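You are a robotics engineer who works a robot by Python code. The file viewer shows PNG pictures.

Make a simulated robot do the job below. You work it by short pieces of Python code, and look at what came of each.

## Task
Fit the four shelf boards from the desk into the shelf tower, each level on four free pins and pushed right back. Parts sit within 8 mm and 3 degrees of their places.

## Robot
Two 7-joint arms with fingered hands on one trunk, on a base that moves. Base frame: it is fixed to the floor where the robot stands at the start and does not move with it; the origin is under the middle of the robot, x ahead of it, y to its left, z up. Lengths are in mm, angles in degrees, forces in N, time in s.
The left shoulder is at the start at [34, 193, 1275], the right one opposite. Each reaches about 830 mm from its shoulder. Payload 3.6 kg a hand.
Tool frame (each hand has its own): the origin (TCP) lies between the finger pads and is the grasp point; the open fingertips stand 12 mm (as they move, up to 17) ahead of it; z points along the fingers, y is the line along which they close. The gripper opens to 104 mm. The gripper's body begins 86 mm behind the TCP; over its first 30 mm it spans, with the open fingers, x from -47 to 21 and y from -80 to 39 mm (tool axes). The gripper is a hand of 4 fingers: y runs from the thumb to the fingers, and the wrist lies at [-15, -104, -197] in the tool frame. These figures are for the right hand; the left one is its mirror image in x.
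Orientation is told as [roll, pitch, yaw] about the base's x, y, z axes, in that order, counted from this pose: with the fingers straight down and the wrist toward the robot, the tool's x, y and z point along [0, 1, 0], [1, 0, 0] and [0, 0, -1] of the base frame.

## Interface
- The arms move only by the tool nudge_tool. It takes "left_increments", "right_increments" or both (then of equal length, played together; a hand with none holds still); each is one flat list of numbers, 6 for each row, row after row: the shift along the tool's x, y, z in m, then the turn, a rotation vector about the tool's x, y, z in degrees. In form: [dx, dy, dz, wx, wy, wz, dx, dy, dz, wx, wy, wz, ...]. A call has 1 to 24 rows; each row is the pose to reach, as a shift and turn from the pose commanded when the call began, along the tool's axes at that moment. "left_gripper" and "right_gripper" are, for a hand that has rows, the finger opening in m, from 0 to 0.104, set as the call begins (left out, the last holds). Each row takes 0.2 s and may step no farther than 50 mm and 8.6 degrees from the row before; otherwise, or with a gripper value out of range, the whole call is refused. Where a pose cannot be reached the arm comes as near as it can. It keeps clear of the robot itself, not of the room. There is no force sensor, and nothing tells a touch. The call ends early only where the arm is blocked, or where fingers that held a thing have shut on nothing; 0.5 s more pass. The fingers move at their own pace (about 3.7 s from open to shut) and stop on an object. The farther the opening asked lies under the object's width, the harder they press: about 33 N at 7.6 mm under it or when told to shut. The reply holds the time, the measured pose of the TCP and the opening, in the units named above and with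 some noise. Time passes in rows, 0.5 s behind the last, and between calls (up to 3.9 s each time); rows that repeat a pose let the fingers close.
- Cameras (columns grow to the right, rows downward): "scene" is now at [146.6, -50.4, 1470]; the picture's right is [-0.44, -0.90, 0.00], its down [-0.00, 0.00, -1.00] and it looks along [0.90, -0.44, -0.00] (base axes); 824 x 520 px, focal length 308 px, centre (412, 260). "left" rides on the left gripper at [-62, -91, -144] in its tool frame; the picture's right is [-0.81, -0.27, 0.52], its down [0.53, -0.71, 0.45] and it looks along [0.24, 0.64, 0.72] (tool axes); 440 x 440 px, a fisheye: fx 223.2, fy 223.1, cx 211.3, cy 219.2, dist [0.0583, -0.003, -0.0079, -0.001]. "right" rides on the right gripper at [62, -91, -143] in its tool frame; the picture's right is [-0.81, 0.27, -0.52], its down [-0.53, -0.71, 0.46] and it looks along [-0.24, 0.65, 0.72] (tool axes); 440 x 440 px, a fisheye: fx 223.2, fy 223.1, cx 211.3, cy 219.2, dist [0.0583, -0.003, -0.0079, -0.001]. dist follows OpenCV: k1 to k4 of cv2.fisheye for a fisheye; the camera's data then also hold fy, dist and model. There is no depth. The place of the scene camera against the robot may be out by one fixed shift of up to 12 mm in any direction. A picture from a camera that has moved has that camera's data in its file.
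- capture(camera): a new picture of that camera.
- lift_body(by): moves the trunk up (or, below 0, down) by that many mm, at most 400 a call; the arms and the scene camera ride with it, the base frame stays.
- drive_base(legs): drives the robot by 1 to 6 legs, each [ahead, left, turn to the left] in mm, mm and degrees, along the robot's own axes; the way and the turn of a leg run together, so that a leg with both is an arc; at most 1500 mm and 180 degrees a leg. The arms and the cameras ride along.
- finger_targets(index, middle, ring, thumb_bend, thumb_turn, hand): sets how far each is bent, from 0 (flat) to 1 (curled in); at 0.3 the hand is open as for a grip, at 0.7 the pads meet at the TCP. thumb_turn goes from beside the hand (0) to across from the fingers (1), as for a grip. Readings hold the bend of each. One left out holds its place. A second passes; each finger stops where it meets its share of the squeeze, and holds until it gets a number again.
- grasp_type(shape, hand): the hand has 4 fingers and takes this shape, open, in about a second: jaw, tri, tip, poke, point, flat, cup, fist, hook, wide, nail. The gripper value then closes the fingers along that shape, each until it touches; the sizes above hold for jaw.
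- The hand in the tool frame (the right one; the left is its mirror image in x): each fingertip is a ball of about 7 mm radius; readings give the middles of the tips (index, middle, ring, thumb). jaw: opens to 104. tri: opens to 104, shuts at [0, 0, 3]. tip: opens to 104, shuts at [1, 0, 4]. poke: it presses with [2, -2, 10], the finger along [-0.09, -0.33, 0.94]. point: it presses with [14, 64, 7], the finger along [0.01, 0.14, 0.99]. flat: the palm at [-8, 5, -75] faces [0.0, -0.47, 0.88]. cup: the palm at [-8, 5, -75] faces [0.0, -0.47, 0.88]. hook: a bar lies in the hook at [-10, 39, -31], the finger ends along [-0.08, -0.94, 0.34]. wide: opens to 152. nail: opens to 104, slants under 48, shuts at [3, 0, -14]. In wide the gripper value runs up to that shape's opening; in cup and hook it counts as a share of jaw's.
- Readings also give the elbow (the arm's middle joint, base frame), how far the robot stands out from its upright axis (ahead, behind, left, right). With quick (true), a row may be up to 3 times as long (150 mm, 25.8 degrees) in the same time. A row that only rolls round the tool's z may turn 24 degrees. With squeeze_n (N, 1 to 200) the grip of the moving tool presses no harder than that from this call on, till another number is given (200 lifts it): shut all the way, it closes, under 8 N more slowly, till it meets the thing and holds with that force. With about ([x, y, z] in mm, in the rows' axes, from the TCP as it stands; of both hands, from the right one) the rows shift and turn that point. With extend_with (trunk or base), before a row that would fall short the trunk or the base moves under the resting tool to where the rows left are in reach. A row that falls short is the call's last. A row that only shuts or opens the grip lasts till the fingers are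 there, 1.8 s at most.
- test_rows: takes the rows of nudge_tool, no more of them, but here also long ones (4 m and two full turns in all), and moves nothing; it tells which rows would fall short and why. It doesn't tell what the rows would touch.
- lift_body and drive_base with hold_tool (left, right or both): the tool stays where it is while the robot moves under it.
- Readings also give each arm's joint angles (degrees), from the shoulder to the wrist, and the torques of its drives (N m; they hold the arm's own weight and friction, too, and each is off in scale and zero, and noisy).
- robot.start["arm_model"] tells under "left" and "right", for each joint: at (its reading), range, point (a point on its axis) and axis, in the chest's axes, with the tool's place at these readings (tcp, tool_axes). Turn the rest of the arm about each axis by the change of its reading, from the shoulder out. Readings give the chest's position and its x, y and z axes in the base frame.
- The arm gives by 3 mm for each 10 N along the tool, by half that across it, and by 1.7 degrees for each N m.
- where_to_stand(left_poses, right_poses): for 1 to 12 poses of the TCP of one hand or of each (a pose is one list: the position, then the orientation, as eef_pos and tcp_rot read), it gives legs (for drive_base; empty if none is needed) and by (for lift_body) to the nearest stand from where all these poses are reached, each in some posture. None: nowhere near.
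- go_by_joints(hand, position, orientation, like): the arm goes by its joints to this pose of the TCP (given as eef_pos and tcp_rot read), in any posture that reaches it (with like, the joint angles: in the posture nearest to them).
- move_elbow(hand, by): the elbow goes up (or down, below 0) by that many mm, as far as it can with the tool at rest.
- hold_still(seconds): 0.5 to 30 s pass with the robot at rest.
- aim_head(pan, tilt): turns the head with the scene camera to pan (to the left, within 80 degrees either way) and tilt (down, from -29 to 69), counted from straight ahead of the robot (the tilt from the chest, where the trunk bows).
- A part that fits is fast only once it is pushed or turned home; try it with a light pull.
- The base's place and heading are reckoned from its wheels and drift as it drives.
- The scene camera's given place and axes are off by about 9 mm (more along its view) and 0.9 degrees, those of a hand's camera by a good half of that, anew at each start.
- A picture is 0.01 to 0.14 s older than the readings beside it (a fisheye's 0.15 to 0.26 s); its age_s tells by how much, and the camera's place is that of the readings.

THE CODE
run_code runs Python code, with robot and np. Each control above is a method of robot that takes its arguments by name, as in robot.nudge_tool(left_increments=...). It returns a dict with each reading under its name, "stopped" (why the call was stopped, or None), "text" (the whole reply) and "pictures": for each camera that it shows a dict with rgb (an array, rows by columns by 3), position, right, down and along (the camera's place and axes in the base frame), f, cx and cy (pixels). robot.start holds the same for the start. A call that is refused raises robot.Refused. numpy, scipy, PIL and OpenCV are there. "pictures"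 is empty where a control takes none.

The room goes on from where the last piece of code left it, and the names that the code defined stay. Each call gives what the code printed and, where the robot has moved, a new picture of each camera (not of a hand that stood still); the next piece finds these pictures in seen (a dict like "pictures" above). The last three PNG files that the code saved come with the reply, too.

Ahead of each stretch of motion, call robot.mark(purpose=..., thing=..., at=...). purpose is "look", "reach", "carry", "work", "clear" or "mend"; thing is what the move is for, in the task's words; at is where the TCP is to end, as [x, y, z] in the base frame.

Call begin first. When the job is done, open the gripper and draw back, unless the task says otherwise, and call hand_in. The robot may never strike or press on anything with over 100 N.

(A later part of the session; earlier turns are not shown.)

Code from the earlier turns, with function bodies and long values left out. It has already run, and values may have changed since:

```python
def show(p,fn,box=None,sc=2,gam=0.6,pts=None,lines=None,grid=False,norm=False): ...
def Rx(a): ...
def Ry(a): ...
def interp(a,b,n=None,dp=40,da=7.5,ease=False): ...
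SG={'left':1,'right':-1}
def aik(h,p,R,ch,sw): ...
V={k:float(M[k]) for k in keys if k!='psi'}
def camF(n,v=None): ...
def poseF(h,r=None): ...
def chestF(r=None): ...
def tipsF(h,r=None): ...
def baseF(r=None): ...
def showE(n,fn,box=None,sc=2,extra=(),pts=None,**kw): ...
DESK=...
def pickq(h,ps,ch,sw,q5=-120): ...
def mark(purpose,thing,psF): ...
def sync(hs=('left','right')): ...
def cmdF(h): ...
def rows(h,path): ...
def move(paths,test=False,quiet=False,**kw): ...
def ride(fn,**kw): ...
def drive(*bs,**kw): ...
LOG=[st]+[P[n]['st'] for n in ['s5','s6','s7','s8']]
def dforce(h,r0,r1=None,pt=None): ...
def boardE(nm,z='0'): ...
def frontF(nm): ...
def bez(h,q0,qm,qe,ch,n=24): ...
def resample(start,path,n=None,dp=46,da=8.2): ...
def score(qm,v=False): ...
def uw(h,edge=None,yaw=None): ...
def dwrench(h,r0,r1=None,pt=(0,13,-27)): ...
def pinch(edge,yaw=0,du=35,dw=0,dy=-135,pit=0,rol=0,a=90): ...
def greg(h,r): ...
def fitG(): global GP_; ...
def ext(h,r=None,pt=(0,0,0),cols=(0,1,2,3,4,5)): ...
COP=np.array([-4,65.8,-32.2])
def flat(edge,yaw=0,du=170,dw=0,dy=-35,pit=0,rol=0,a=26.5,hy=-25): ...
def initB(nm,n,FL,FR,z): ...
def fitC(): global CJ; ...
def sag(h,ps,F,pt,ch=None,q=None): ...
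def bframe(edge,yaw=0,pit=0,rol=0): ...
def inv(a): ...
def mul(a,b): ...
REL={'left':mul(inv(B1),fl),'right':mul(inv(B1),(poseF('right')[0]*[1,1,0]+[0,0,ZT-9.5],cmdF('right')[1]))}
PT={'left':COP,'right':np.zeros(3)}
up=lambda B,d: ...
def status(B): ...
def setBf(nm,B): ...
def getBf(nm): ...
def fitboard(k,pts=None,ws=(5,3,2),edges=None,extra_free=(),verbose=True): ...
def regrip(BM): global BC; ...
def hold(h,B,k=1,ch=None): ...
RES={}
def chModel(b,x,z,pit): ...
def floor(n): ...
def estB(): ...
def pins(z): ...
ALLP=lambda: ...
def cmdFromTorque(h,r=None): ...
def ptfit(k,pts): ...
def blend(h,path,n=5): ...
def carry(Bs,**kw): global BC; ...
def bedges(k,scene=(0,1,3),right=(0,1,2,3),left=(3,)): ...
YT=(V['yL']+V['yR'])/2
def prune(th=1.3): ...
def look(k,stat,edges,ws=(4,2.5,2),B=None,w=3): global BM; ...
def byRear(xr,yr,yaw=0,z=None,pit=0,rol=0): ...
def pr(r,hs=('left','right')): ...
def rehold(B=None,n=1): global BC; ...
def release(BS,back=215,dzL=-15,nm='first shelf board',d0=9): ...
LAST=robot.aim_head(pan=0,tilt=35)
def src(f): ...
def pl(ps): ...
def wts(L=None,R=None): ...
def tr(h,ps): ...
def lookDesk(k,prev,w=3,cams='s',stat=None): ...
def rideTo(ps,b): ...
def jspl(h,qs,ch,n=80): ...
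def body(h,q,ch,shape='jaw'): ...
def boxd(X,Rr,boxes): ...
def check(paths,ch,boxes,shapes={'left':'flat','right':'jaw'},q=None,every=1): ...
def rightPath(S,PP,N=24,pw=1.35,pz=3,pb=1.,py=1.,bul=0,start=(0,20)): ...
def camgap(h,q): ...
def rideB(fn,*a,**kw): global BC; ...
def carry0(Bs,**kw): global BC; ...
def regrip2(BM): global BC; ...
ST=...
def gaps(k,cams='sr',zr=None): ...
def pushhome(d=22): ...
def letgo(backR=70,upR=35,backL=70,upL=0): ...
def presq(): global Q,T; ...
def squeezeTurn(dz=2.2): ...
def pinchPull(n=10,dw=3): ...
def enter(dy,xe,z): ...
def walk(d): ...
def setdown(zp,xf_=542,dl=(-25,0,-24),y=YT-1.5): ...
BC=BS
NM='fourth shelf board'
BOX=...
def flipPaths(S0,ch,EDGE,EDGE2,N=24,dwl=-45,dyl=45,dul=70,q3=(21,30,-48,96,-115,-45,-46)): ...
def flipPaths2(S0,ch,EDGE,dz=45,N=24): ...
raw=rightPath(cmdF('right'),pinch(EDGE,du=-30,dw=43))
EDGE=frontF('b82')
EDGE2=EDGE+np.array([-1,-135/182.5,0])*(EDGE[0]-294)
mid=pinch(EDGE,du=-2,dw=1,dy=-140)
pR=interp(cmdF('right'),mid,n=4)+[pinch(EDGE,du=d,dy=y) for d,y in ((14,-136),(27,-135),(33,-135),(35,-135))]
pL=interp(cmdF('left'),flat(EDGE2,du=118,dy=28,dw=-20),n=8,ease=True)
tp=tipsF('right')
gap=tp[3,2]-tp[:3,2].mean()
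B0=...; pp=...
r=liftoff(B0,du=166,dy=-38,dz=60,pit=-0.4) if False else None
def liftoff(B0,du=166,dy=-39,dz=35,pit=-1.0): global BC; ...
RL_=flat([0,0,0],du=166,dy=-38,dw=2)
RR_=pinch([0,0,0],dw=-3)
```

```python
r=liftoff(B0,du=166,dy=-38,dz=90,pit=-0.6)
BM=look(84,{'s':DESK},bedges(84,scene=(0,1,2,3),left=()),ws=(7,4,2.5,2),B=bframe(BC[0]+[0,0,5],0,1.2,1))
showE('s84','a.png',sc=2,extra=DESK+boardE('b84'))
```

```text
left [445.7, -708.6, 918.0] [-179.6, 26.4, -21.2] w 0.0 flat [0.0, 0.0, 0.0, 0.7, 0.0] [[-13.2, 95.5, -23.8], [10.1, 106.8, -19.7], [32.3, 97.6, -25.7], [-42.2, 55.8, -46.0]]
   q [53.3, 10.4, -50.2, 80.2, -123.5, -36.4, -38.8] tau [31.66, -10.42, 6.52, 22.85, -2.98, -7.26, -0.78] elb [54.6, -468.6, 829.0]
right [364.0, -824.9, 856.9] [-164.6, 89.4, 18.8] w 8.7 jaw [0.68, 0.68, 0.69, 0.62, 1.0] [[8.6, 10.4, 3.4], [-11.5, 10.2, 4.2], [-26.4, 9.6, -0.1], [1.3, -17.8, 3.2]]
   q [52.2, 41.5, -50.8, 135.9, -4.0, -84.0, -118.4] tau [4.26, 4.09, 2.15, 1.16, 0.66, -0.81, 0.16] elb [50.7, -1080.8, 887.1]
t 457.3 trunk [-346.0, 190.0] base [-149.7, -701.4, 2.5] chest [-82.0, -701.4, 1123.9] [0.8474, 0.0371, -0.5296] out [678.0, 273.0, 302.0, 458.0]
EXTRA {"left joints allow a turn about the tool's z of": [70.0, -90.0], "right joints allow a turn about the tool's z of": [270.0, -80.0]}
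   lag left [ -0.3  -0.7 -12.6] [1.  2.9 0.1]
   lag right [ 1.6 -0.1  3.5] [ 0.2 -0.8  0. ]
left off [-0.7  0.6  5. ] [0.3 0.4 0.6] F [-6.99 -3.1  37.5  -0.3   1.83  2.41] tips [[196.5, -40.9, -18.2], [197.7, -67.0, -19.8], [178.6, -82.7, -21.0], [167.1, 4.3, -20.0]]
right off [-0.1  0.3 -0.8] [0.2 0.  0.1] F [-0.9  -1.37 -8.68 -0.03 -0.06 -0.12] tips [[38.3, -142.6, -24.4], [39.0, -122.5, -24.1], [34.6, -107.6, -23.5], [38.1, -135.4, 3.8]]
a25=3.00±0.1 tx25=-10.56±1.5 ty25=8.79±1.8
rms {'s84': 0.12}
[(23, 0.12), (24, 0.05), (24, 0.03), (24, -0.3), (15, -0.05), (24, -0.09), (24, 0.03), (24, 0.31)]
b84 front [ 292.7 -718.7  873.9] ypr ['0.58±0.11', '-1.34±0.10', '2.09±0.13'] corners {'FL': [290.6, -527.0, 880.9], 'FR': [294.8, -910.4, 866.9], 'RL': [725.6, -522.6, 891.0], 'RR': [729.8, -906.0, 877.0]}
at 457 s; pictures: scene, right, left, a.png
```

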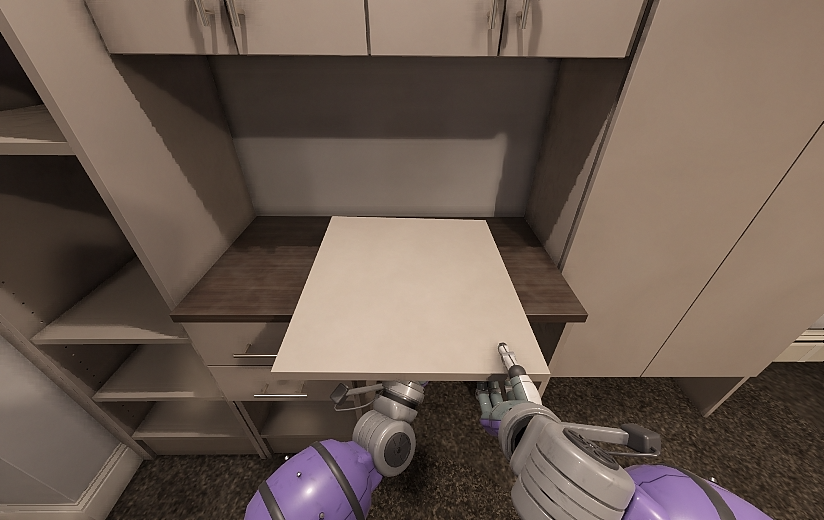

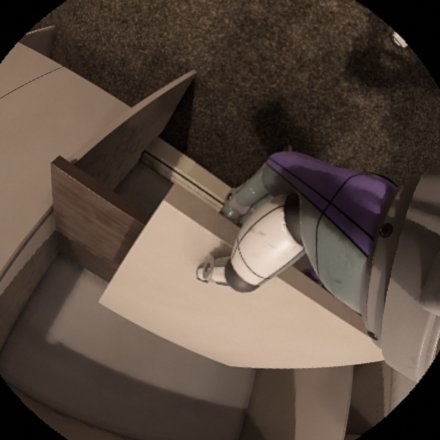

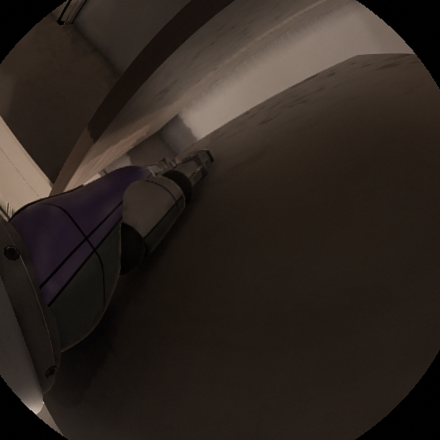

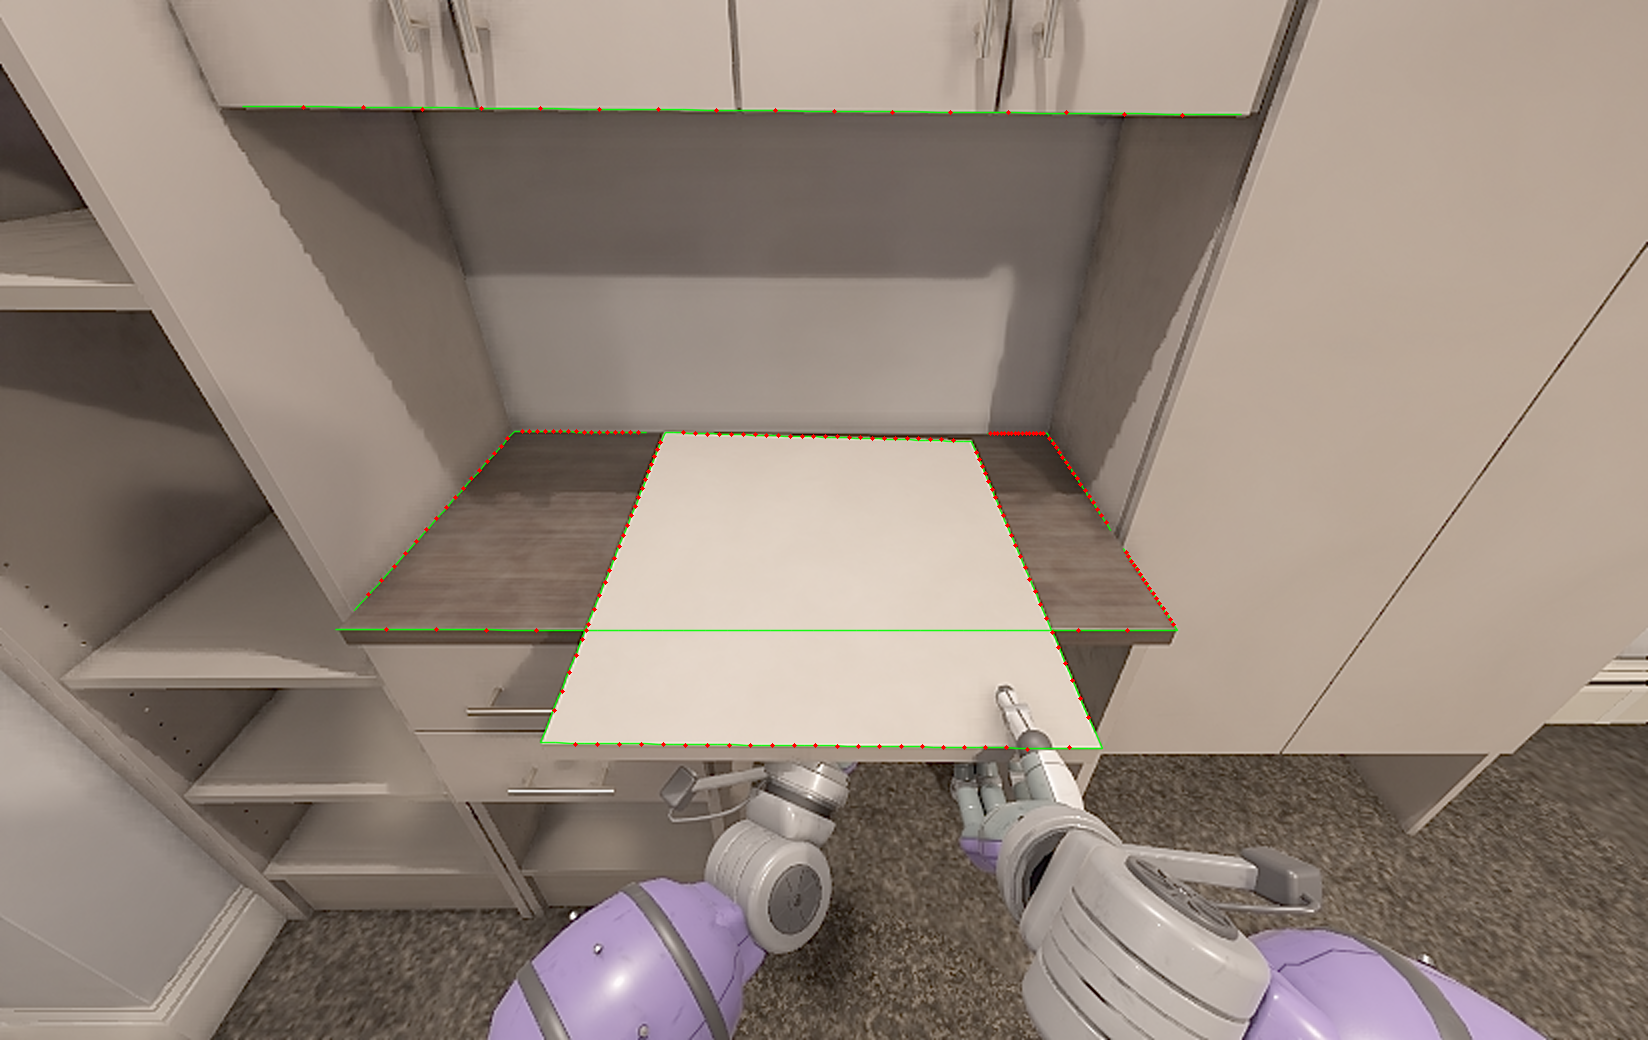

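```python
regrip(BM)
mark('carry',NM,mul(bframe([549,YT,V['z3']+22]),REL['right']))
r=rideB(ride,robot.lift_body,by=60.); status(BC)
r=rideB(drive,(-408,-450,0),(-408,YT-70,0)); sync(); print(BC[0],baseF()); status(BC)
ST3=[('xf,yR,980','xf,yR,1080'),('xf,yL,980','xf,yL,1080')]+ST[2:]
BM=look(85,{'s':ST3},bedges(85,scene=(0,1,2,3),left=()),ws=(6,3,2),w=4,B=(BC[0]+[0,0,-2],BC[1]@Ry(-.5)@Rx(-.6)))
showE('s85','a.png',sc=2,extra=ST3+boardE('b85'),pts=ALLP()); print(baseF())
```

```text
resid {'left': ([0.7, -0.7, -4.9], [-0.3, -0.4, -0.6]), 'right': ([0.1, -0.3, 0.8], [-0.2, -0.0, -0.1])}
left [446.3, -708.7, 975.9] [-179.1, 26.5, -21.4] w 96.0 flat [0.0, 0.0, 0.0, 0.32, 0.02] [[-12.3, 96.4, -23.6], [11.0, 105.7, -18.7], [33.2, 97.0, -23.7], [-41.3, 55.7, -46.8]]
   q [54.4, 12.6, -56.7, 77.5, -116.6, -40.4, -39.9] tau [34.79, -10.09, 7.82, 22.12, -3.12, -7.02, -0.7] elb [63.6, -459.7, 903.9]
right [364.2, -825.1, 916.4] [-169.0, 89.1, 14.5] w 8.6 jaw [0.68, 0.67, 0.68, 0.62, 1.0] [[8.6, 10.4, 3.4], [-11.5, 10.2, 4.2], [-26.4, 9.6, -0.1], [1.3, -17.8, 3.2]]
   q [54.7, 44.3, -56.8, 134.3, -1.8, -83.1, -113.4] tau [5.72, 2.55, 2.18, 1.35, 1.01, -0.26, 0.03] elb [58.8, -1086.0, 964.9]
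t 458.6 trunk [-406.0, 130.0] base [-149.7, -701.4, 2.5] chest [-94.2, -702.0, 1183.2] [0.883, 0.0387, -0.4677] out [678.0, 260.0, 313.0, 467.0]
left off [ 0.9 -0.1 -2.1] [ 0.4  0.2 -0.5] F [-7.86 -4.19 39.79 -0.13  2.55  2.55] tips [[199.2, -44.5, -25.4], [198.7, -70.1, -24.5], [180.1, -85.8, -24.3], [169.5, 1.7, -28.4]]
right off [ 0. -0.  0.] [-0.  0. -0.] F [ 2.69  3.96 -7.4  -0.32  0.64 -0.69] tips [[39.2, -143.3, -23.1], [40.1, -123.2, -23.6], [35.8, -108.3, -23.4], [39.4, -135.1, 4.8]]
legs [[-233.0, 250.9, 0.5], [0.0, 399.9, 0.0]]
left [181.7, -64.1, 978.0] [-179.1, 26.2, -20.6] w 0.0 flat [0.0, 0.0, 0.0, 0.72, 0.0] [[-11.3, 97.6, -25.5], [11.4, 105.8, -20.2], [32.7, 98.7, -23.8], [-33.8, 58.3, -45.6]]
   q [54.5, 12.5, -56.7, 77.3, -116.7, -40.6, -39.8] tau [33.44, -10.39, 7.65, 21.49, -3.04, -7.08, -0.54] elb [-201.6, 185.0, 903.5]
right [100.5, -181.9, 916.4] [-152.7, 89.5, 31.5] w 8.8 jaw [0.69, 0.68, 0.69, 0.61, 1.0] [[8.6, 10.4, 3.4], [-9.9, 10.0, 4.0], [-26.6, 10.9, -0.3], [-0.3, -17.7, 3.5]]
   q [55.0, 44.1, -56.6, 134.3, -1.2, -83.4, -113.6] tau [5.49, 3.49, 1.96, 1.17, 1.02, -0.35, 0.1] elb [-195.4, -449.6, 963.9]
t 465.6 trunk [-406.0, 130.0] base [-414.1, -67.8, 2.9] chest [-358.0, -63.5, 1181.1] [0.8826, 0.0485, -0.4677] out [678.0, 260.0, 313.0, 466.0]
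[ 61.363 -63.379 933.64 ] [-406.999  -55.375   -0.099]
left off [1.  0.4 0.6] [ 0.3 -0.5 -0.4] F [-7.1  -4.93 36.61 -0.62  1.83  2.6 ] tips [[200.0, -45.1, -24.0], [199.0, -69.7, -22.2], [182.7, -85.6, -21.7], [169.8, -5.9, -25.2]]
right off [-0. -0.  0.] [-0.  0.  0.] F [ 1.01  0.89 -8.74 -0.02  0.24 -0.16] tips [[39.2, -143.3, -23.1], [39.9, -124.8, -23.3], [35.6, -108.1, -24.7], [39.7, -133.5, 4.7]]
a26=3.25±0.1 tx26=-14.22±1.1 ty26=7.11±1.1
rms {'s85': 0.25}
[(23, 0.03), (24, -0.04), (24, -0.08), (24, 0.08), (15, -0.03), (24, 0.02), (24, 0.08), (24, -0.08)]
b85 front [ 67.5 -61.1 931.9] ypr ['0.61±0.11', '-1.36±0.10', '1.18±0.13'] corners {'FL': [65.4, 130.7, 935.9], 'FR': [69.7, -252.9, 928.0], 'RL': [500.4, 135.3, 946.2], 'RR': [504.7, -248.2, 938.3]}
[-403.491  -52.084   -0.354]
at 466 s; pictures: scene, right, left, a.png
```

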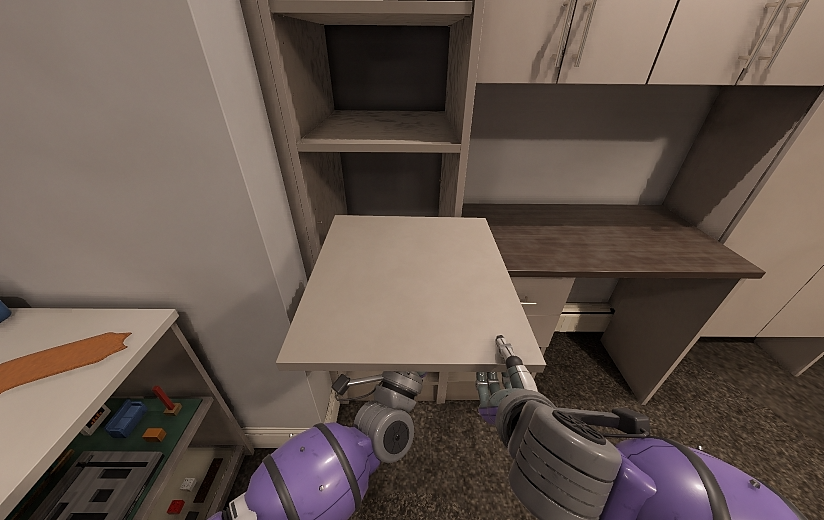

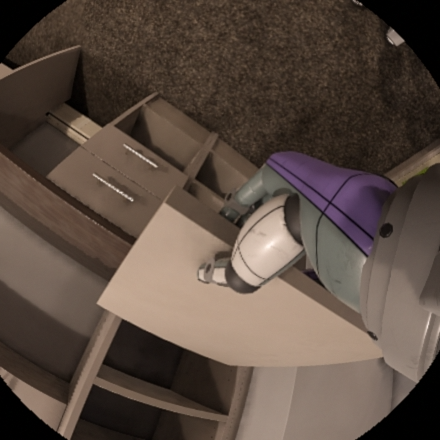

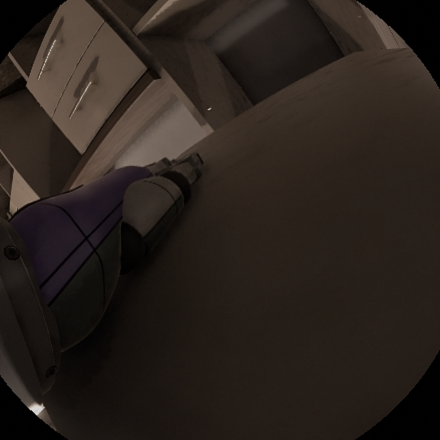

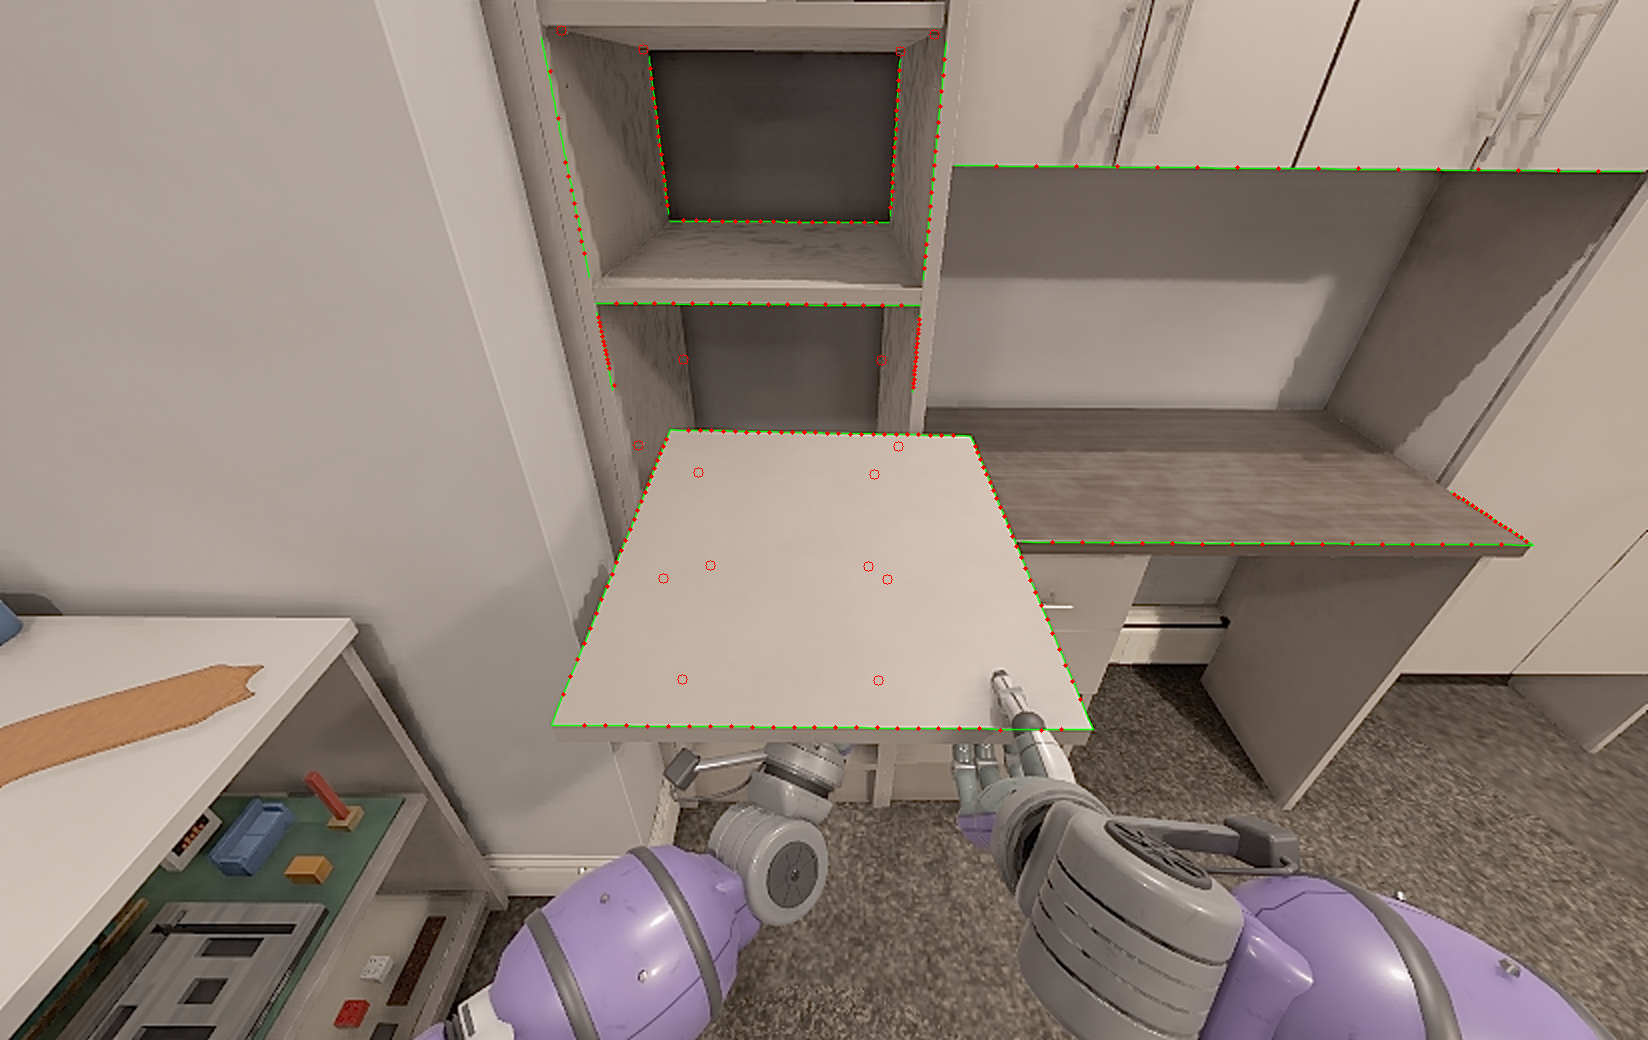

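```python
regrip2(BM)
B1=byRear(526,YT-1,0.7,z=933); Bs=interp(BC,B1,n=7,ease=True)
t_=robot.test_rows(**{h+'_increments':rows(h,[hold(h,B) for B in Bs]) for h in SG})['text'].split('\n')[0]; print(t_)
if t_.startswith('every'):
    r=carry0(Bs); print(camgap('right',r['right_joint angles']))
    BM=look(86,{'s':ST3},bedges(86,scene=(0,1,2,3),left=()),ws=(5,3,2)); gaps(86,zr=(955,1080))
    showE('s86','a.png',box=(270,130,490,260),sc=6,extra=ST3+boardE('b86'))
```

```text
every row is in reach
left [201.6, 15.2, 975.2] [179.4, 26.7, -21.8] w 0.0 flat [0.0, 0.0, 0.0, 0.71, 0.0] [[-12.0, 95.9, -24.2], [9.7, 106.5, -20.0], [31.7, 98.2, -24.7], [-33.3, 59.1, -46.7]]
   q [56.8, 22.4, -56.6, 78.5, -116.3, -40.8, -29.3] tau [34.59, -3.46, 10.52, 18.81, -2.36, -8.2, -0.71] elb [-198.8, 232.1, 921.1]
right [119.9, -104.4, 919.7] [43.0, 88.6, -132.5] w 8.2 jaw [0.69, 0.68, 0.68, 0.61, 1.0] [[8.1, 9.2, 3.3], [-9.9, 10.0, 4.0], [-26.6, 9.0, -1.2], [0.4, -16.9, 3.0]]
   q [61.8, 28.0, -61.1, 125.1, -3.0, -91.9, -116.9] tau [6.0, 2.32, 2.4, 1.52, 0.85, -0.87, 0.21] elb [-153.6, -368.1, 942.6]
t 467.5 trunk [-406.0, 130.0] base [-414.2, -67.8, 2.9] chest [-358.0, -63.3, 1181.1] [0.8826, 0.0483, -0.4677] out [701.0, 260.0, 368.0, 387.0]
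EXTRA {"left joints allow a turn about the tool's z of": [80.0, -80.0], "right joints allow a turn about the tool's z of": [250.0, -70.0]}
   lag left [ -0.9   1.2 -15.1] [ 1.2  2.7 -0.5]
   lag right [2.2 1.9 3.8] [ 0.3 -0.6  0.2]
left off [-0.1  2.2 -1.4] [ 0.2 -0.3 -0.6] F [-8.03 -3.05 33.38 -0.82  0.84  2.64] tips [[197.2, -41.2, -22.6], [198.1, -65.7, -23.4], [180.1, -81.5, -23.7], [167.6, -3.5, -26.4]]
right off [0.6 1.8 0.3] [-0.   0.1  0.2] F [-3.54 -4.36 -8.91  0.33 -0.18  0.46] tips [[38.3, -141.2, -22.4], [38.8, -123.2, -23.5], [33.4, -106.6, -22.7], [38.3, -133.1, 3.5]]
(55, 77)
a26=3.25±0.1 tx26=-14.10±1.1 ty26=7.06±1.1
rms {'s86': 0.27}
[(22, 0.01), (24, -0.11), (24, -0.05), (24, 0.0), (14, 0.01), (24, 0.07), (24, 0.07), (24, -0.03)]
b86 front [ 90.5  14.2 932. ] ypr ['0.91±0.11', '-0.18±0.10', '-0.39±0.14'] corners {'FL': [87.4, 206.0, 930.7], 'FR': [93.5, -177.6, 933.3], 'RL': [522.5, 212.9, 932.1], 'RR': [528.6, -170.7, 934.7]}
s86 {'wR': np.float64(-174.2), 'wL': np.float64(212.9), 'bL': np.float64(213.6), 'bR': np.float64(-170.3)} gapL -0.7 gapR 3.9
r86 {'wR': np.float64(-173.1), 'wL': np.float64(211.7), 'bL': np.float64(211.6), 'bR': np.float64(-170.6)} gapL 0.2 gapR 2.5
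at 468 s; pictures: scene, right, left, a.png
```

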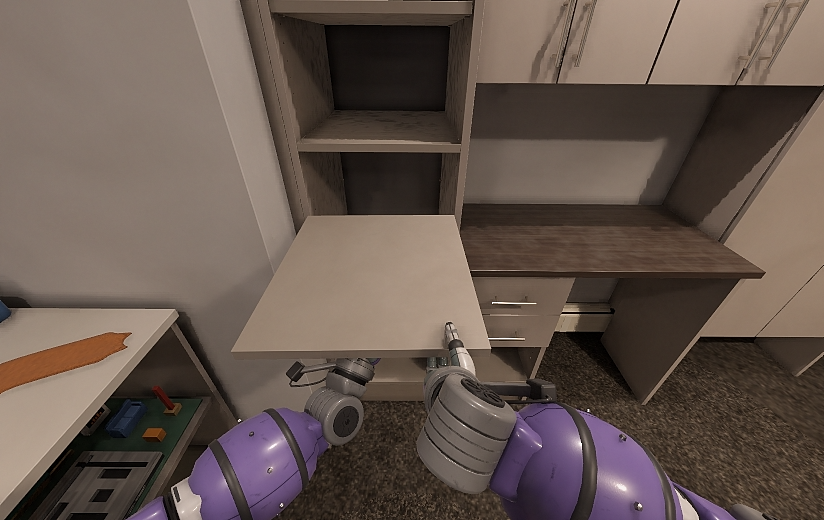

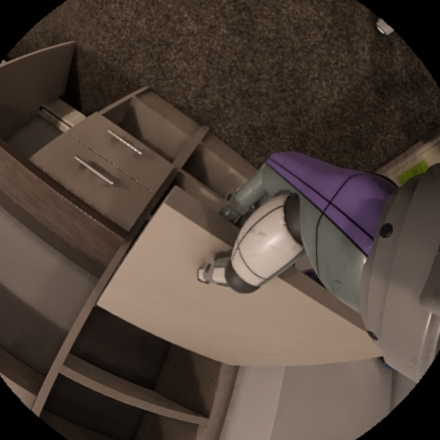

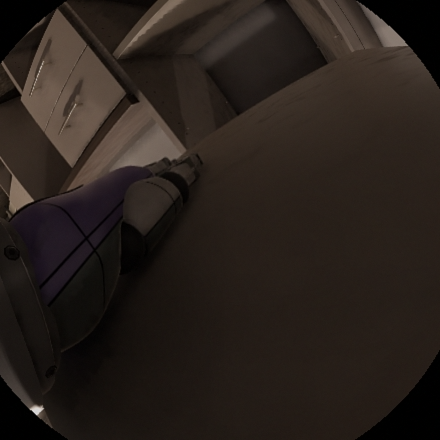

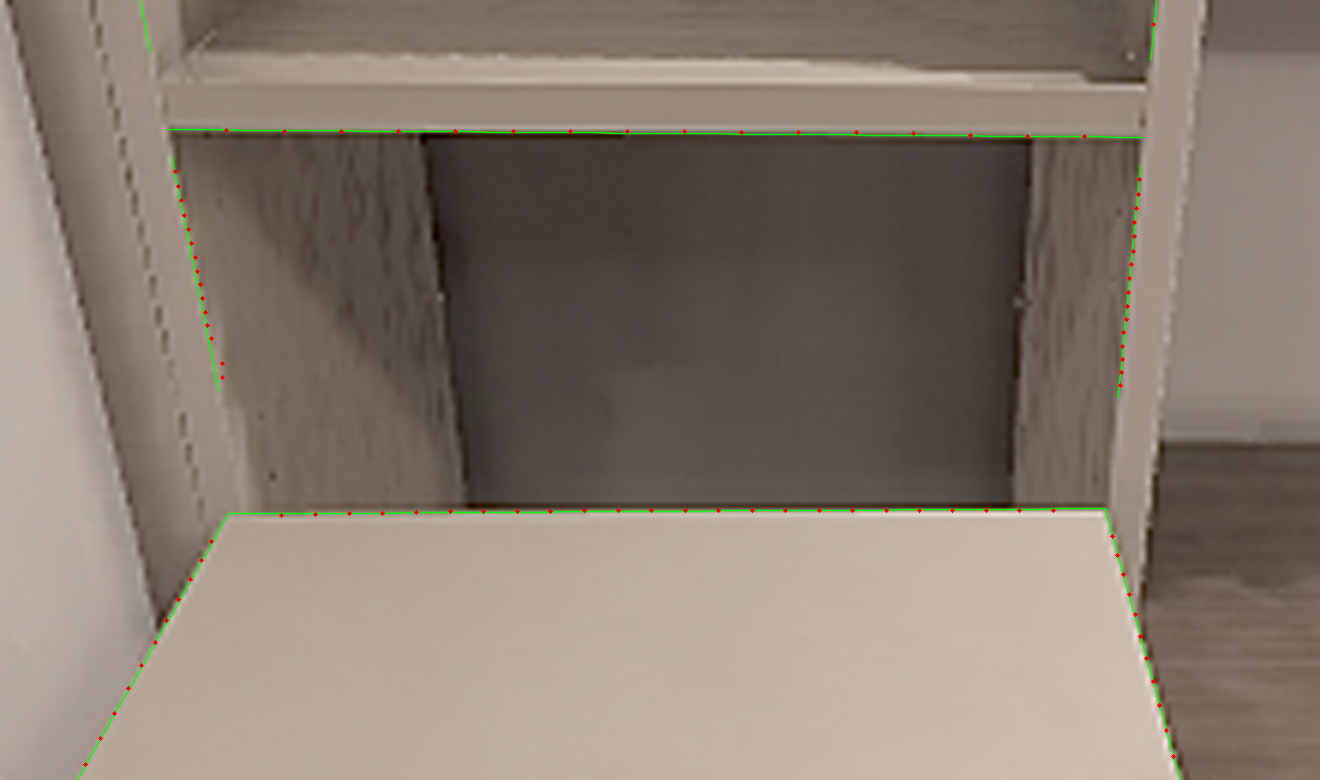

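```python
regrip(BM)
r=carry(interp(BC,byRear(534.5,YT-1.2,0.75,z=933),n=3))
BM=look(87,{'s':ST3},bedges(87,scene=(0,1,2,3),left=()),ws=(3,2)); gaps(87,zr=(955,1080))
```

```text
resid {'left': ([0.8, -2.9, -3.6], [-0.5, -0.0, -0.0]), 'right': ([-0.4, -2.1, 0.5], [-0.2, -0.1, -0.3])}
left [209.9, 12.2, 975.4] [179.7, 26.8, -21.7] w 0.0 flat [0.0, 0.0, 0.0, 0.71, 0.0] [[-12.0, 95.9, -24.2], [9.7, 106.2, -19.8], [33.4, 97.8, -24.5], [-33.8, 59.5, -46.7]]
   q [58.3, 21.6, -57.1, 76.3, -116.8, -40.7, -28.1] tau [35.68, -4.81, 10.02, 19.43, -2.39, -7.93, -0.71] elb [-192.7, 230.4, 921.9]
right [128.2, -103.8, 920.6] [43.7, 88.5, -132.0] w 8.3 jaw [0.69, 0.68, 0.68, 0.61, 1.0] [[8.1, 9.2, 3.3], [-9.9, 10.0, 4.0], [-26.6, 9.0, -1.2], [0.4, -16.9, 3.0]]
   q [62.6, 27.8, -60.5, 123.7, -2.0, -91.1, -117.4] tau [7.35, 1.22, 2.48, 1.42, 0.94, -0.5, 0.08] elb [-149.6, -366.9, 944.6]
t 468.6 trunk [-406.0, 130.0] base [-414.1, -67.8, 2.9] chest [-357.9, -63.3, 1181.1] [0.8825, 0.0484, -0.4678] out [710.0, 260.0, 364.0, 387.0]
EXTRA {"left joints allow a turn about the tool's z of": [80.0, -70.0], "right joints allow a turn about the tool's z of": [250.0, -70.0]}
   lag left [ -1.9  -0.4 -15.5] [ 1.1  2.5 -0.3]
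   lag right [2.1 3.2 4.8] [-0.2 -0.8  0.2]
left off [-0.9 -1.7 -0.2] [-0.1 -0.2  0.1] F [-8.46 -5.28 35.11 -0.6   1.33  2.79] tips [[196.7, -43.9, -22.5], [197.4, -68.3, -23.1], [178.5, -85.6, -23.4], [167.6, -5.9, -26.3]]
right off [-0.2  1.3  0.9] [-0.5 -0.1 -0. ] F [-0.37 -0.51 -7.84  0.06  0.28  0.05] tips [[37.8, -140.5, -21.5], [38.4, -122.5, -22.7], [33.1, -105.8, -21.9], [38.0, -132.3, 4.4]]
a26=3.25±0.1 tx26=-14.09±1.1 ty26=7.06±1.1
rms {'s87': 0.28}
[(22, -0.17), (24, 0.03), (24, -0.05), (24, 0.17), (15, 0.14), (24, -0.04), (24, 0.03), (24, -0.17)]
b87 front [ 99.3  13.2 933.2] ypr ['0.68±0.11', '0.06±0.10', '-0.13±0.14'] corners {'FL': [97.0, 205.0, 932.7], 'FR': [101.6, -178.7, 933.6], 'RL': [532.1, 210.2, 932.3], 'RR': [536.7, -173.5, 933.2]}
s87 {'wR': np.float64(-174.2), 'wL': np.float64(213.2), 'bL': np.float64(210.1), 'bR': np.float64(-173.3)} gapL 3.0 gapR 0.9
r87 {'wR': np.float64(-174.0), 'wL': np.float64(211.4), 'bL': np.float64(210.6), 'bR': np.float64(-173.6)} gapL 0.8 gapR 0.4
at 469 s; pictures: scene, right, left
```

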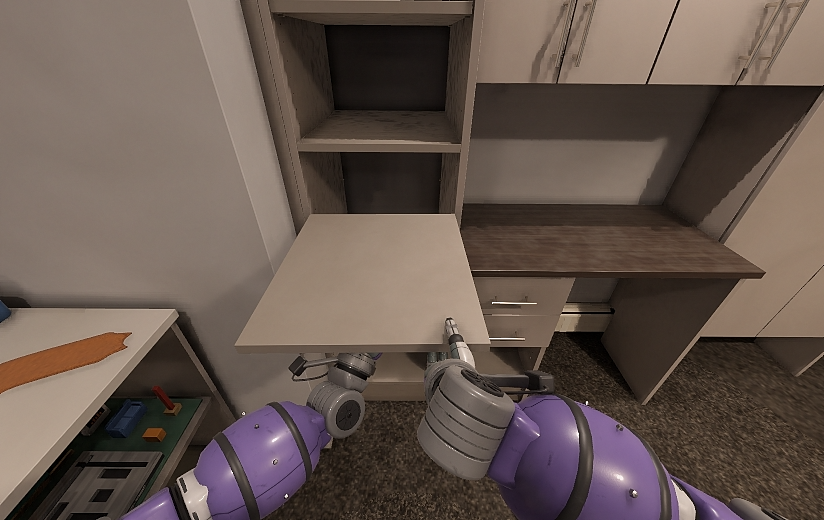

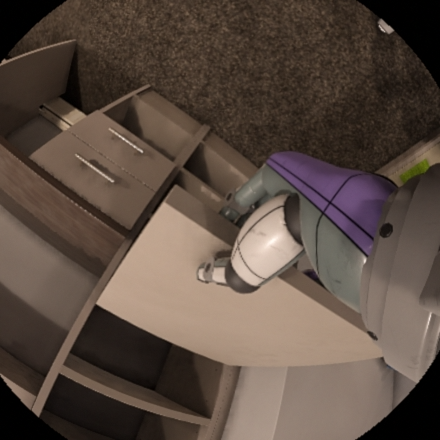

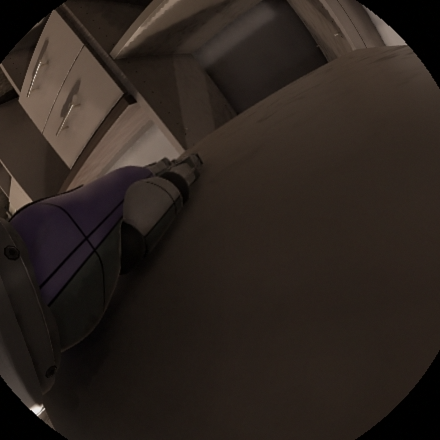

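```python
r=enter(0.9,baseF()[0]+546,933)
BM=look(88,{'s':ST3},bedges(88,scene=(0,1,2,3),left=()),ws=(3,2))
```

```text
resid {'left': ([1.7, -1.2, -3.3], [-0.4, 0.2, -0.1]), 'right': ([-0.3, -3.4, -0.5], [0.3, 0.0, -0.3])}
left [227.8, 14.1, 975.6] [179.7, 27.0, -22.0] w 96.2 flat [0.01, 0.0, 0.01, 0.7, 0.0] [[-11.8, 95.8, -24.2], [10.1, 105.4, -18.8], [31.6, 96.5, -23.6], [-35.5, 57.4, -47.3]]
   q [61.4, 20.1, -58.2, 71.2, -117.8, -41.2, -24.7] tau [37.49, -4.07, 11.04, 17.98, -1.99, -8.64, -0.72] elb [-175.9, 224.6, 931.4]
right [146.5, -102.4, 919.9] [45.0, 88.5, -130.7] w 8.0 jaw [0.69, 0.68, 0.68, 0.61, 1.0] [[8.1, 9.2, 3.3], [-9.9, 10.0, 4.0], [-26.6, 9.0, -1.2], [0.4, -16.9, 3.0]]
   q [64.1, 27.1, -59.8, 120.2, -0.6, -88.9, -118.2] tau [6.81, 1.4, 2.3, 1.25, 0.93, -0.99, 0.21] elb [-139.2, -364.0, 946.5]
t 470.1 trunk [-406.0, 130.0] base [-414.1, -67.8, 2.9] chest [-357.9, -63.3, 1181.1] [0.8825, 0.0484, -0.4677] out [728.0, 260.0, 356.0, 383.0]
EXTRA {"left joints allow a turn about the tool's z of": [70.0, -60.0], "right joints allow a turn about the tool's z of": [260.0, -80.0]}
   lag left [ -2.9   0.2 -15.7] [ 1.3  2.7 -0.5]
   lag right [1.4 3.  4.3] [-0.2 -0.8  0.2]
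left off [-1.   0.3  0.2] [ 0.1  0.2 -0.3] F [-4.88 -3.88 32.62 -1.01  0.25  2.56] tips [[195.3, -43.8, -22.6], [195.7, -68.3, -22.1], [177.3, -83.3, -22.3], [165.4, -3.0, -25.8]]
right off [-0.7 -0.2 -0.7] [-0. -0.  0.] F [-2.71 -0.91 -8.61 -0.07  0.09 -0.27] tips [[37.5, -140.7, -22.7], [38.0, -122.7, -23.8], [32.7, -106.0, -23.0], [37.6, -132.6, 3.3]]
entry force [-1.1  1.5  0.8] moved 18.164415924453067
left [253.6, 19.6, 975.4] [179.7, 27.1, -22.1] w 96.2 flat [0.0, 0.0, 0.0, 0.71, 0.0] [[-12.0, 96.0, -24.8], [12.1, 106.1, -20.3], [32.3, 97.1, -25.1], [-35.9, 58.1, -46.3]]
   q [65.7, 18.3, -60.2, 63.8, -119.5, -42.4, -19.0] tau [38.41, -4.17, 9.72, 17.27, -1.81, -8.34, -0.7] elb [-159.9, 215.6, 943.0]
right [170.2, -96.6, 920.1] [34.5, 88.4, -142.4] w 8.5 jaw [0.68, 0.67, 0.68, 0.61, 1.0] [[0.6, 9.6, 3.2], [-11.6, 10.7, 3.4], [-27.1, 11.0, 0.1], [-0.9, -18.2, 2.0]]
   q [66.3, 24.6, -59.2, 114.7, 0.3, -87.3, -118.5] tau [8.86, 0.46, 2.87, 1.7, 0.96, -0.23, 0.17] elb [-131.3, -352.3, 948.1]
t 472.0 trunk [-406.0, 130.0] base [-414.1, -67.8, 2.9] chest [-357.8, -63.2, 1181.1] [0.8825, 0.0483, -0.4678] out [753.0, 260.0, 346.0, 369.0]
EXTRA {"left joints allow a turn about the tool's z of": [60.0, -50.0], "right joints allow a turn about the tool's z of": [280.0, -90.0]}
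   lag left [ -0.7   0.2 -16.1] [1.3 2.9 0.2]
   lag right [2.9 1.9 5.1] [-0.2 -0.5 -0.3]
left off [ 1.3 -0.   0.1] [-0.   0.3  0.3] F [-7.61 -3.72 32.78 -0.59  0.62  2.1 ] tips [[197.7, -43.3, -23.5], [197.4, -69.8, -23.9], [179.5, -83.7, -24.0], [168.4, -3.1, -25.5]]
right off [ 0.8 -1.3 -0. ] [-0.   0.3 -0.5] F [-0.23 -0.3  -7.49  0.28  0.25  0.16] tips [[38.7, -134.3, -22.6], [38.9, -122.2, -23.9], [35.6, -106.7, -24.3], [38.2, -132.4, 5.2]]
left [ 0.9 -0.7 -1.4]
right [2.8 2.6 0.7]
a26=3.25±0.1 tx26=-14.20±1.1 ty26=7.08±1.1
rms {'s88': 0.28}
[(22, 0.04), (24, -0.03), (23, -0.08), (24, 0.09), (17, -0.09), (24, 0.04), (24, 0.04), (24, -0.12)]
b88 front [143.5  19.7 933.2] ypr ['-0.23±0.12', '-0.14±0.11', '0.57±0.14'] corners {'FL': [144.2, 211.6, 935.2], 'FR': [142.7, -172.1, 931.3], 'RL': [579.4, 209.9, 936.2], 'RR': [577.9, -173.8, 932.4]}
at 472 s; pictures: scene, right, left
```

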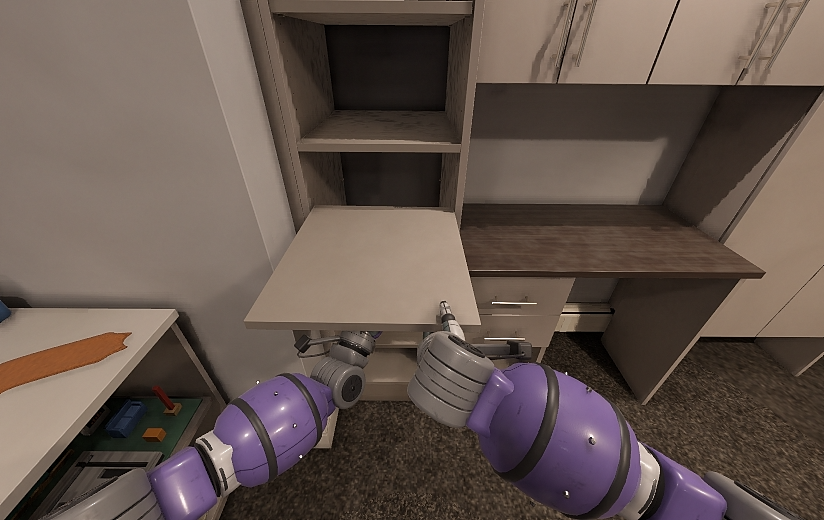

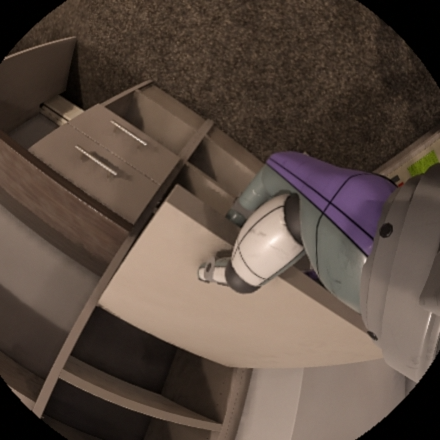

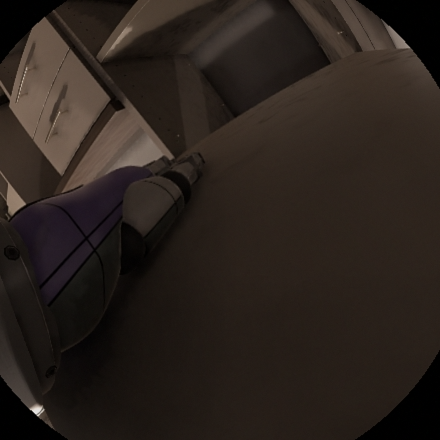

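```python
regrip(BM)
def walk(d,dy=0):
    R_a=LAST; b=baseF()
    r=rideB(drive,(b[0]+d,b[1]+dy,b[2])); sync(); print(r['stopped'],BC[0],baseF())
    for h in SG: print(h,dforce(h,R_a,pt=PT[h]))
    return r
r=walk(190,-1)
BM=look(89,{'s':ST3},bedges(89,scene=(0,1,2,3),left=()),ws=(3,2))
```

```text
resid {'left': ([0.4, -1.2, -3.5], [-0.4, -0.2, -0.4]), 'right': ([-1.1, -2.1, -0.5], [0.3, -0.3, 0.2])}
legs [[190.0, 0.2, 0.0]]
left [445.0, 34.8, 976.5] [179.5, 27.0, -22.1] w 96.2 flat [0.0, 0.0, 0.0, 0.7, 0.0] [[-11.4, 95.7, -25.3], [11.0, 106.2, -19.2], [32.9, 97.9, -24.0], [-35.8, 59.0, -48.6]]
   q [65.9, 18.4, -60.5, 63.6, -119.7, -42.7, -18.3] tau [39.71, -4.29, 9.69, 17.32, -1.79, -8.43, -0.69] elb [33.9, 229.5, 941.4]
right [362.2, -83.5, 921.1] [18.4, 88.7, -158.2] w 7.7 jaw [0.68, 0.67, 0.68, 0.61, 1.0] [[8.7, 9.4, 4.0], [-11.2, 10.2, 4.1], [-27.1, 11.0, 0.1], [0.6, -17.7, 2.7]]
   q [66.2, 24.7, -59.0, 114.8, 0.5, -87.0, -118.3] tau [8.02, 0.1, 2.2, 1.39, 0.95, -0.39, 0.09] elb [62.6, -337.8, 949.4]
t 474.2 trunk [-406.0, 130.0] base [-218.2, -51.7, 3.3] chest [-165.8, -52.0, 1182.6] [0.8824, 0.052, -0.4677] out [752.0, 260.0, 346.0, 370.0]
None [335.219  21.645 935.349] [-207.004  -47.13     0.053]
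left [ 1.2 -0.4  0.6]
right [-0.3 -0.2 -0.6]
a27=3.43±0.1 tx27=-13.59±0.8 ty27=8.12±1.0
rms {'s89': 0.29}
[(24, 0.04), (9, 1.01), (19, -0.38), (20, -0.36), (10, 0.82), (6, 0.34), (19, 0.78), (24, 0.7)]
b89 front [329.7  18.8 936.7] ypr ['0.20±0.12', '0.39±0.11', '-0.29±0.15'] corners {'FL': [329.0, 210.6, 935.8], 'FR': [330.4, -173.1, 937.7], 'RL': [764.1, 212.2, 932.8], 'RR': [765.5, -171.5, 934.8]}
at 474 s; pictures: scene, right, left
```

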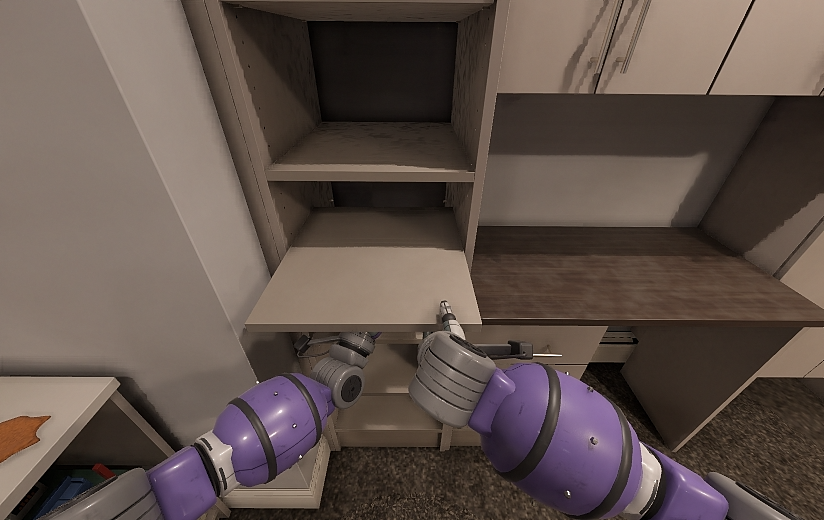

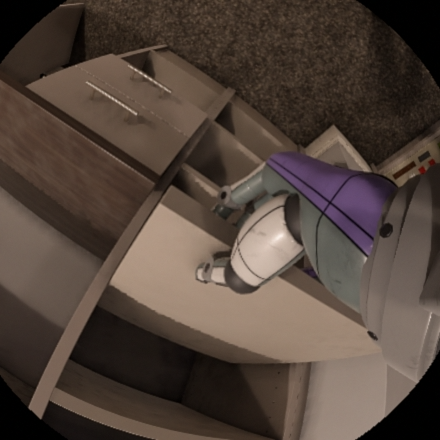

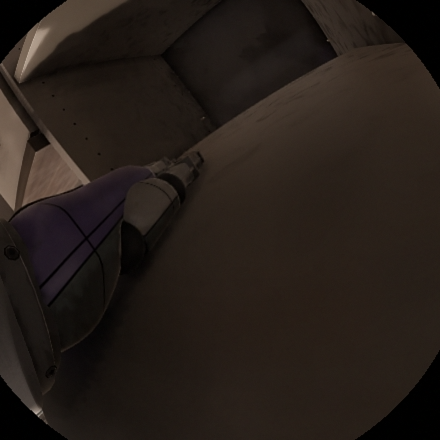

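```python
BM=look(90,{'s':ST3},bedges(90,scene=(0,1,2,3),left=()),ws=(6,4,2))
show('r88','a.png',box=(80,120,340,380),sc=4); showE('r90','b.png',box=(80,120,340,380),sc=4,extra=boardE('b90'))
for k in (87,88,90):
    B=getBf(f'b{k}'); cf=camF(f'r{k}'); print(k,((cf['position']-B[0])@B[1]).round(1),((camF(f'l{k}')['position']-B[0])@B[1]).round(1))
print(robot.test_rows(right_increments=[0.]*6)['text'])
```

```text
a27=3.43±0.1 tx27=-13.67±0.8 ty27=8.14±1.0
rms {'s90': 0.28}
[(24, 0.07), (19, -0.53), (20, -0.06), (22, -0.02), (16, 0.01), (23, 0.27), (21, 0.23), (24, 0.03)]
b90 front [334.9  18.9 931.7] ypr ['0.18±0.11', '-0.05±0.10', '-0.73±0.14'] corners {'FL': [334.3, 210.7, 929.3], 'FR': [335.5, -172.9, 934.2], 'RL': [769.4, 212.1, 929.7], 'RR': [770.6, -171.5, 934.5]}
87 [-105.9 -194.7   88. ] [ 26.4  96.1 -46.4]
88 [-105.2 -194.2   89.4] [ 24.2  94.4 -46.2]
90 [-105.8 -194.8   85.4] [ 26.7  95.6 -44.4]
every row is in reach
right fingertips at the last pose, as now bent (base frame): [[364.0, -91.0, 911.0], [363.0, -73.0, 911.0], [358.0, -57.0, 910.0], [362.0, -85.0, 939.0]]
at 474 s; pictures: scene, a.png, b.png
```

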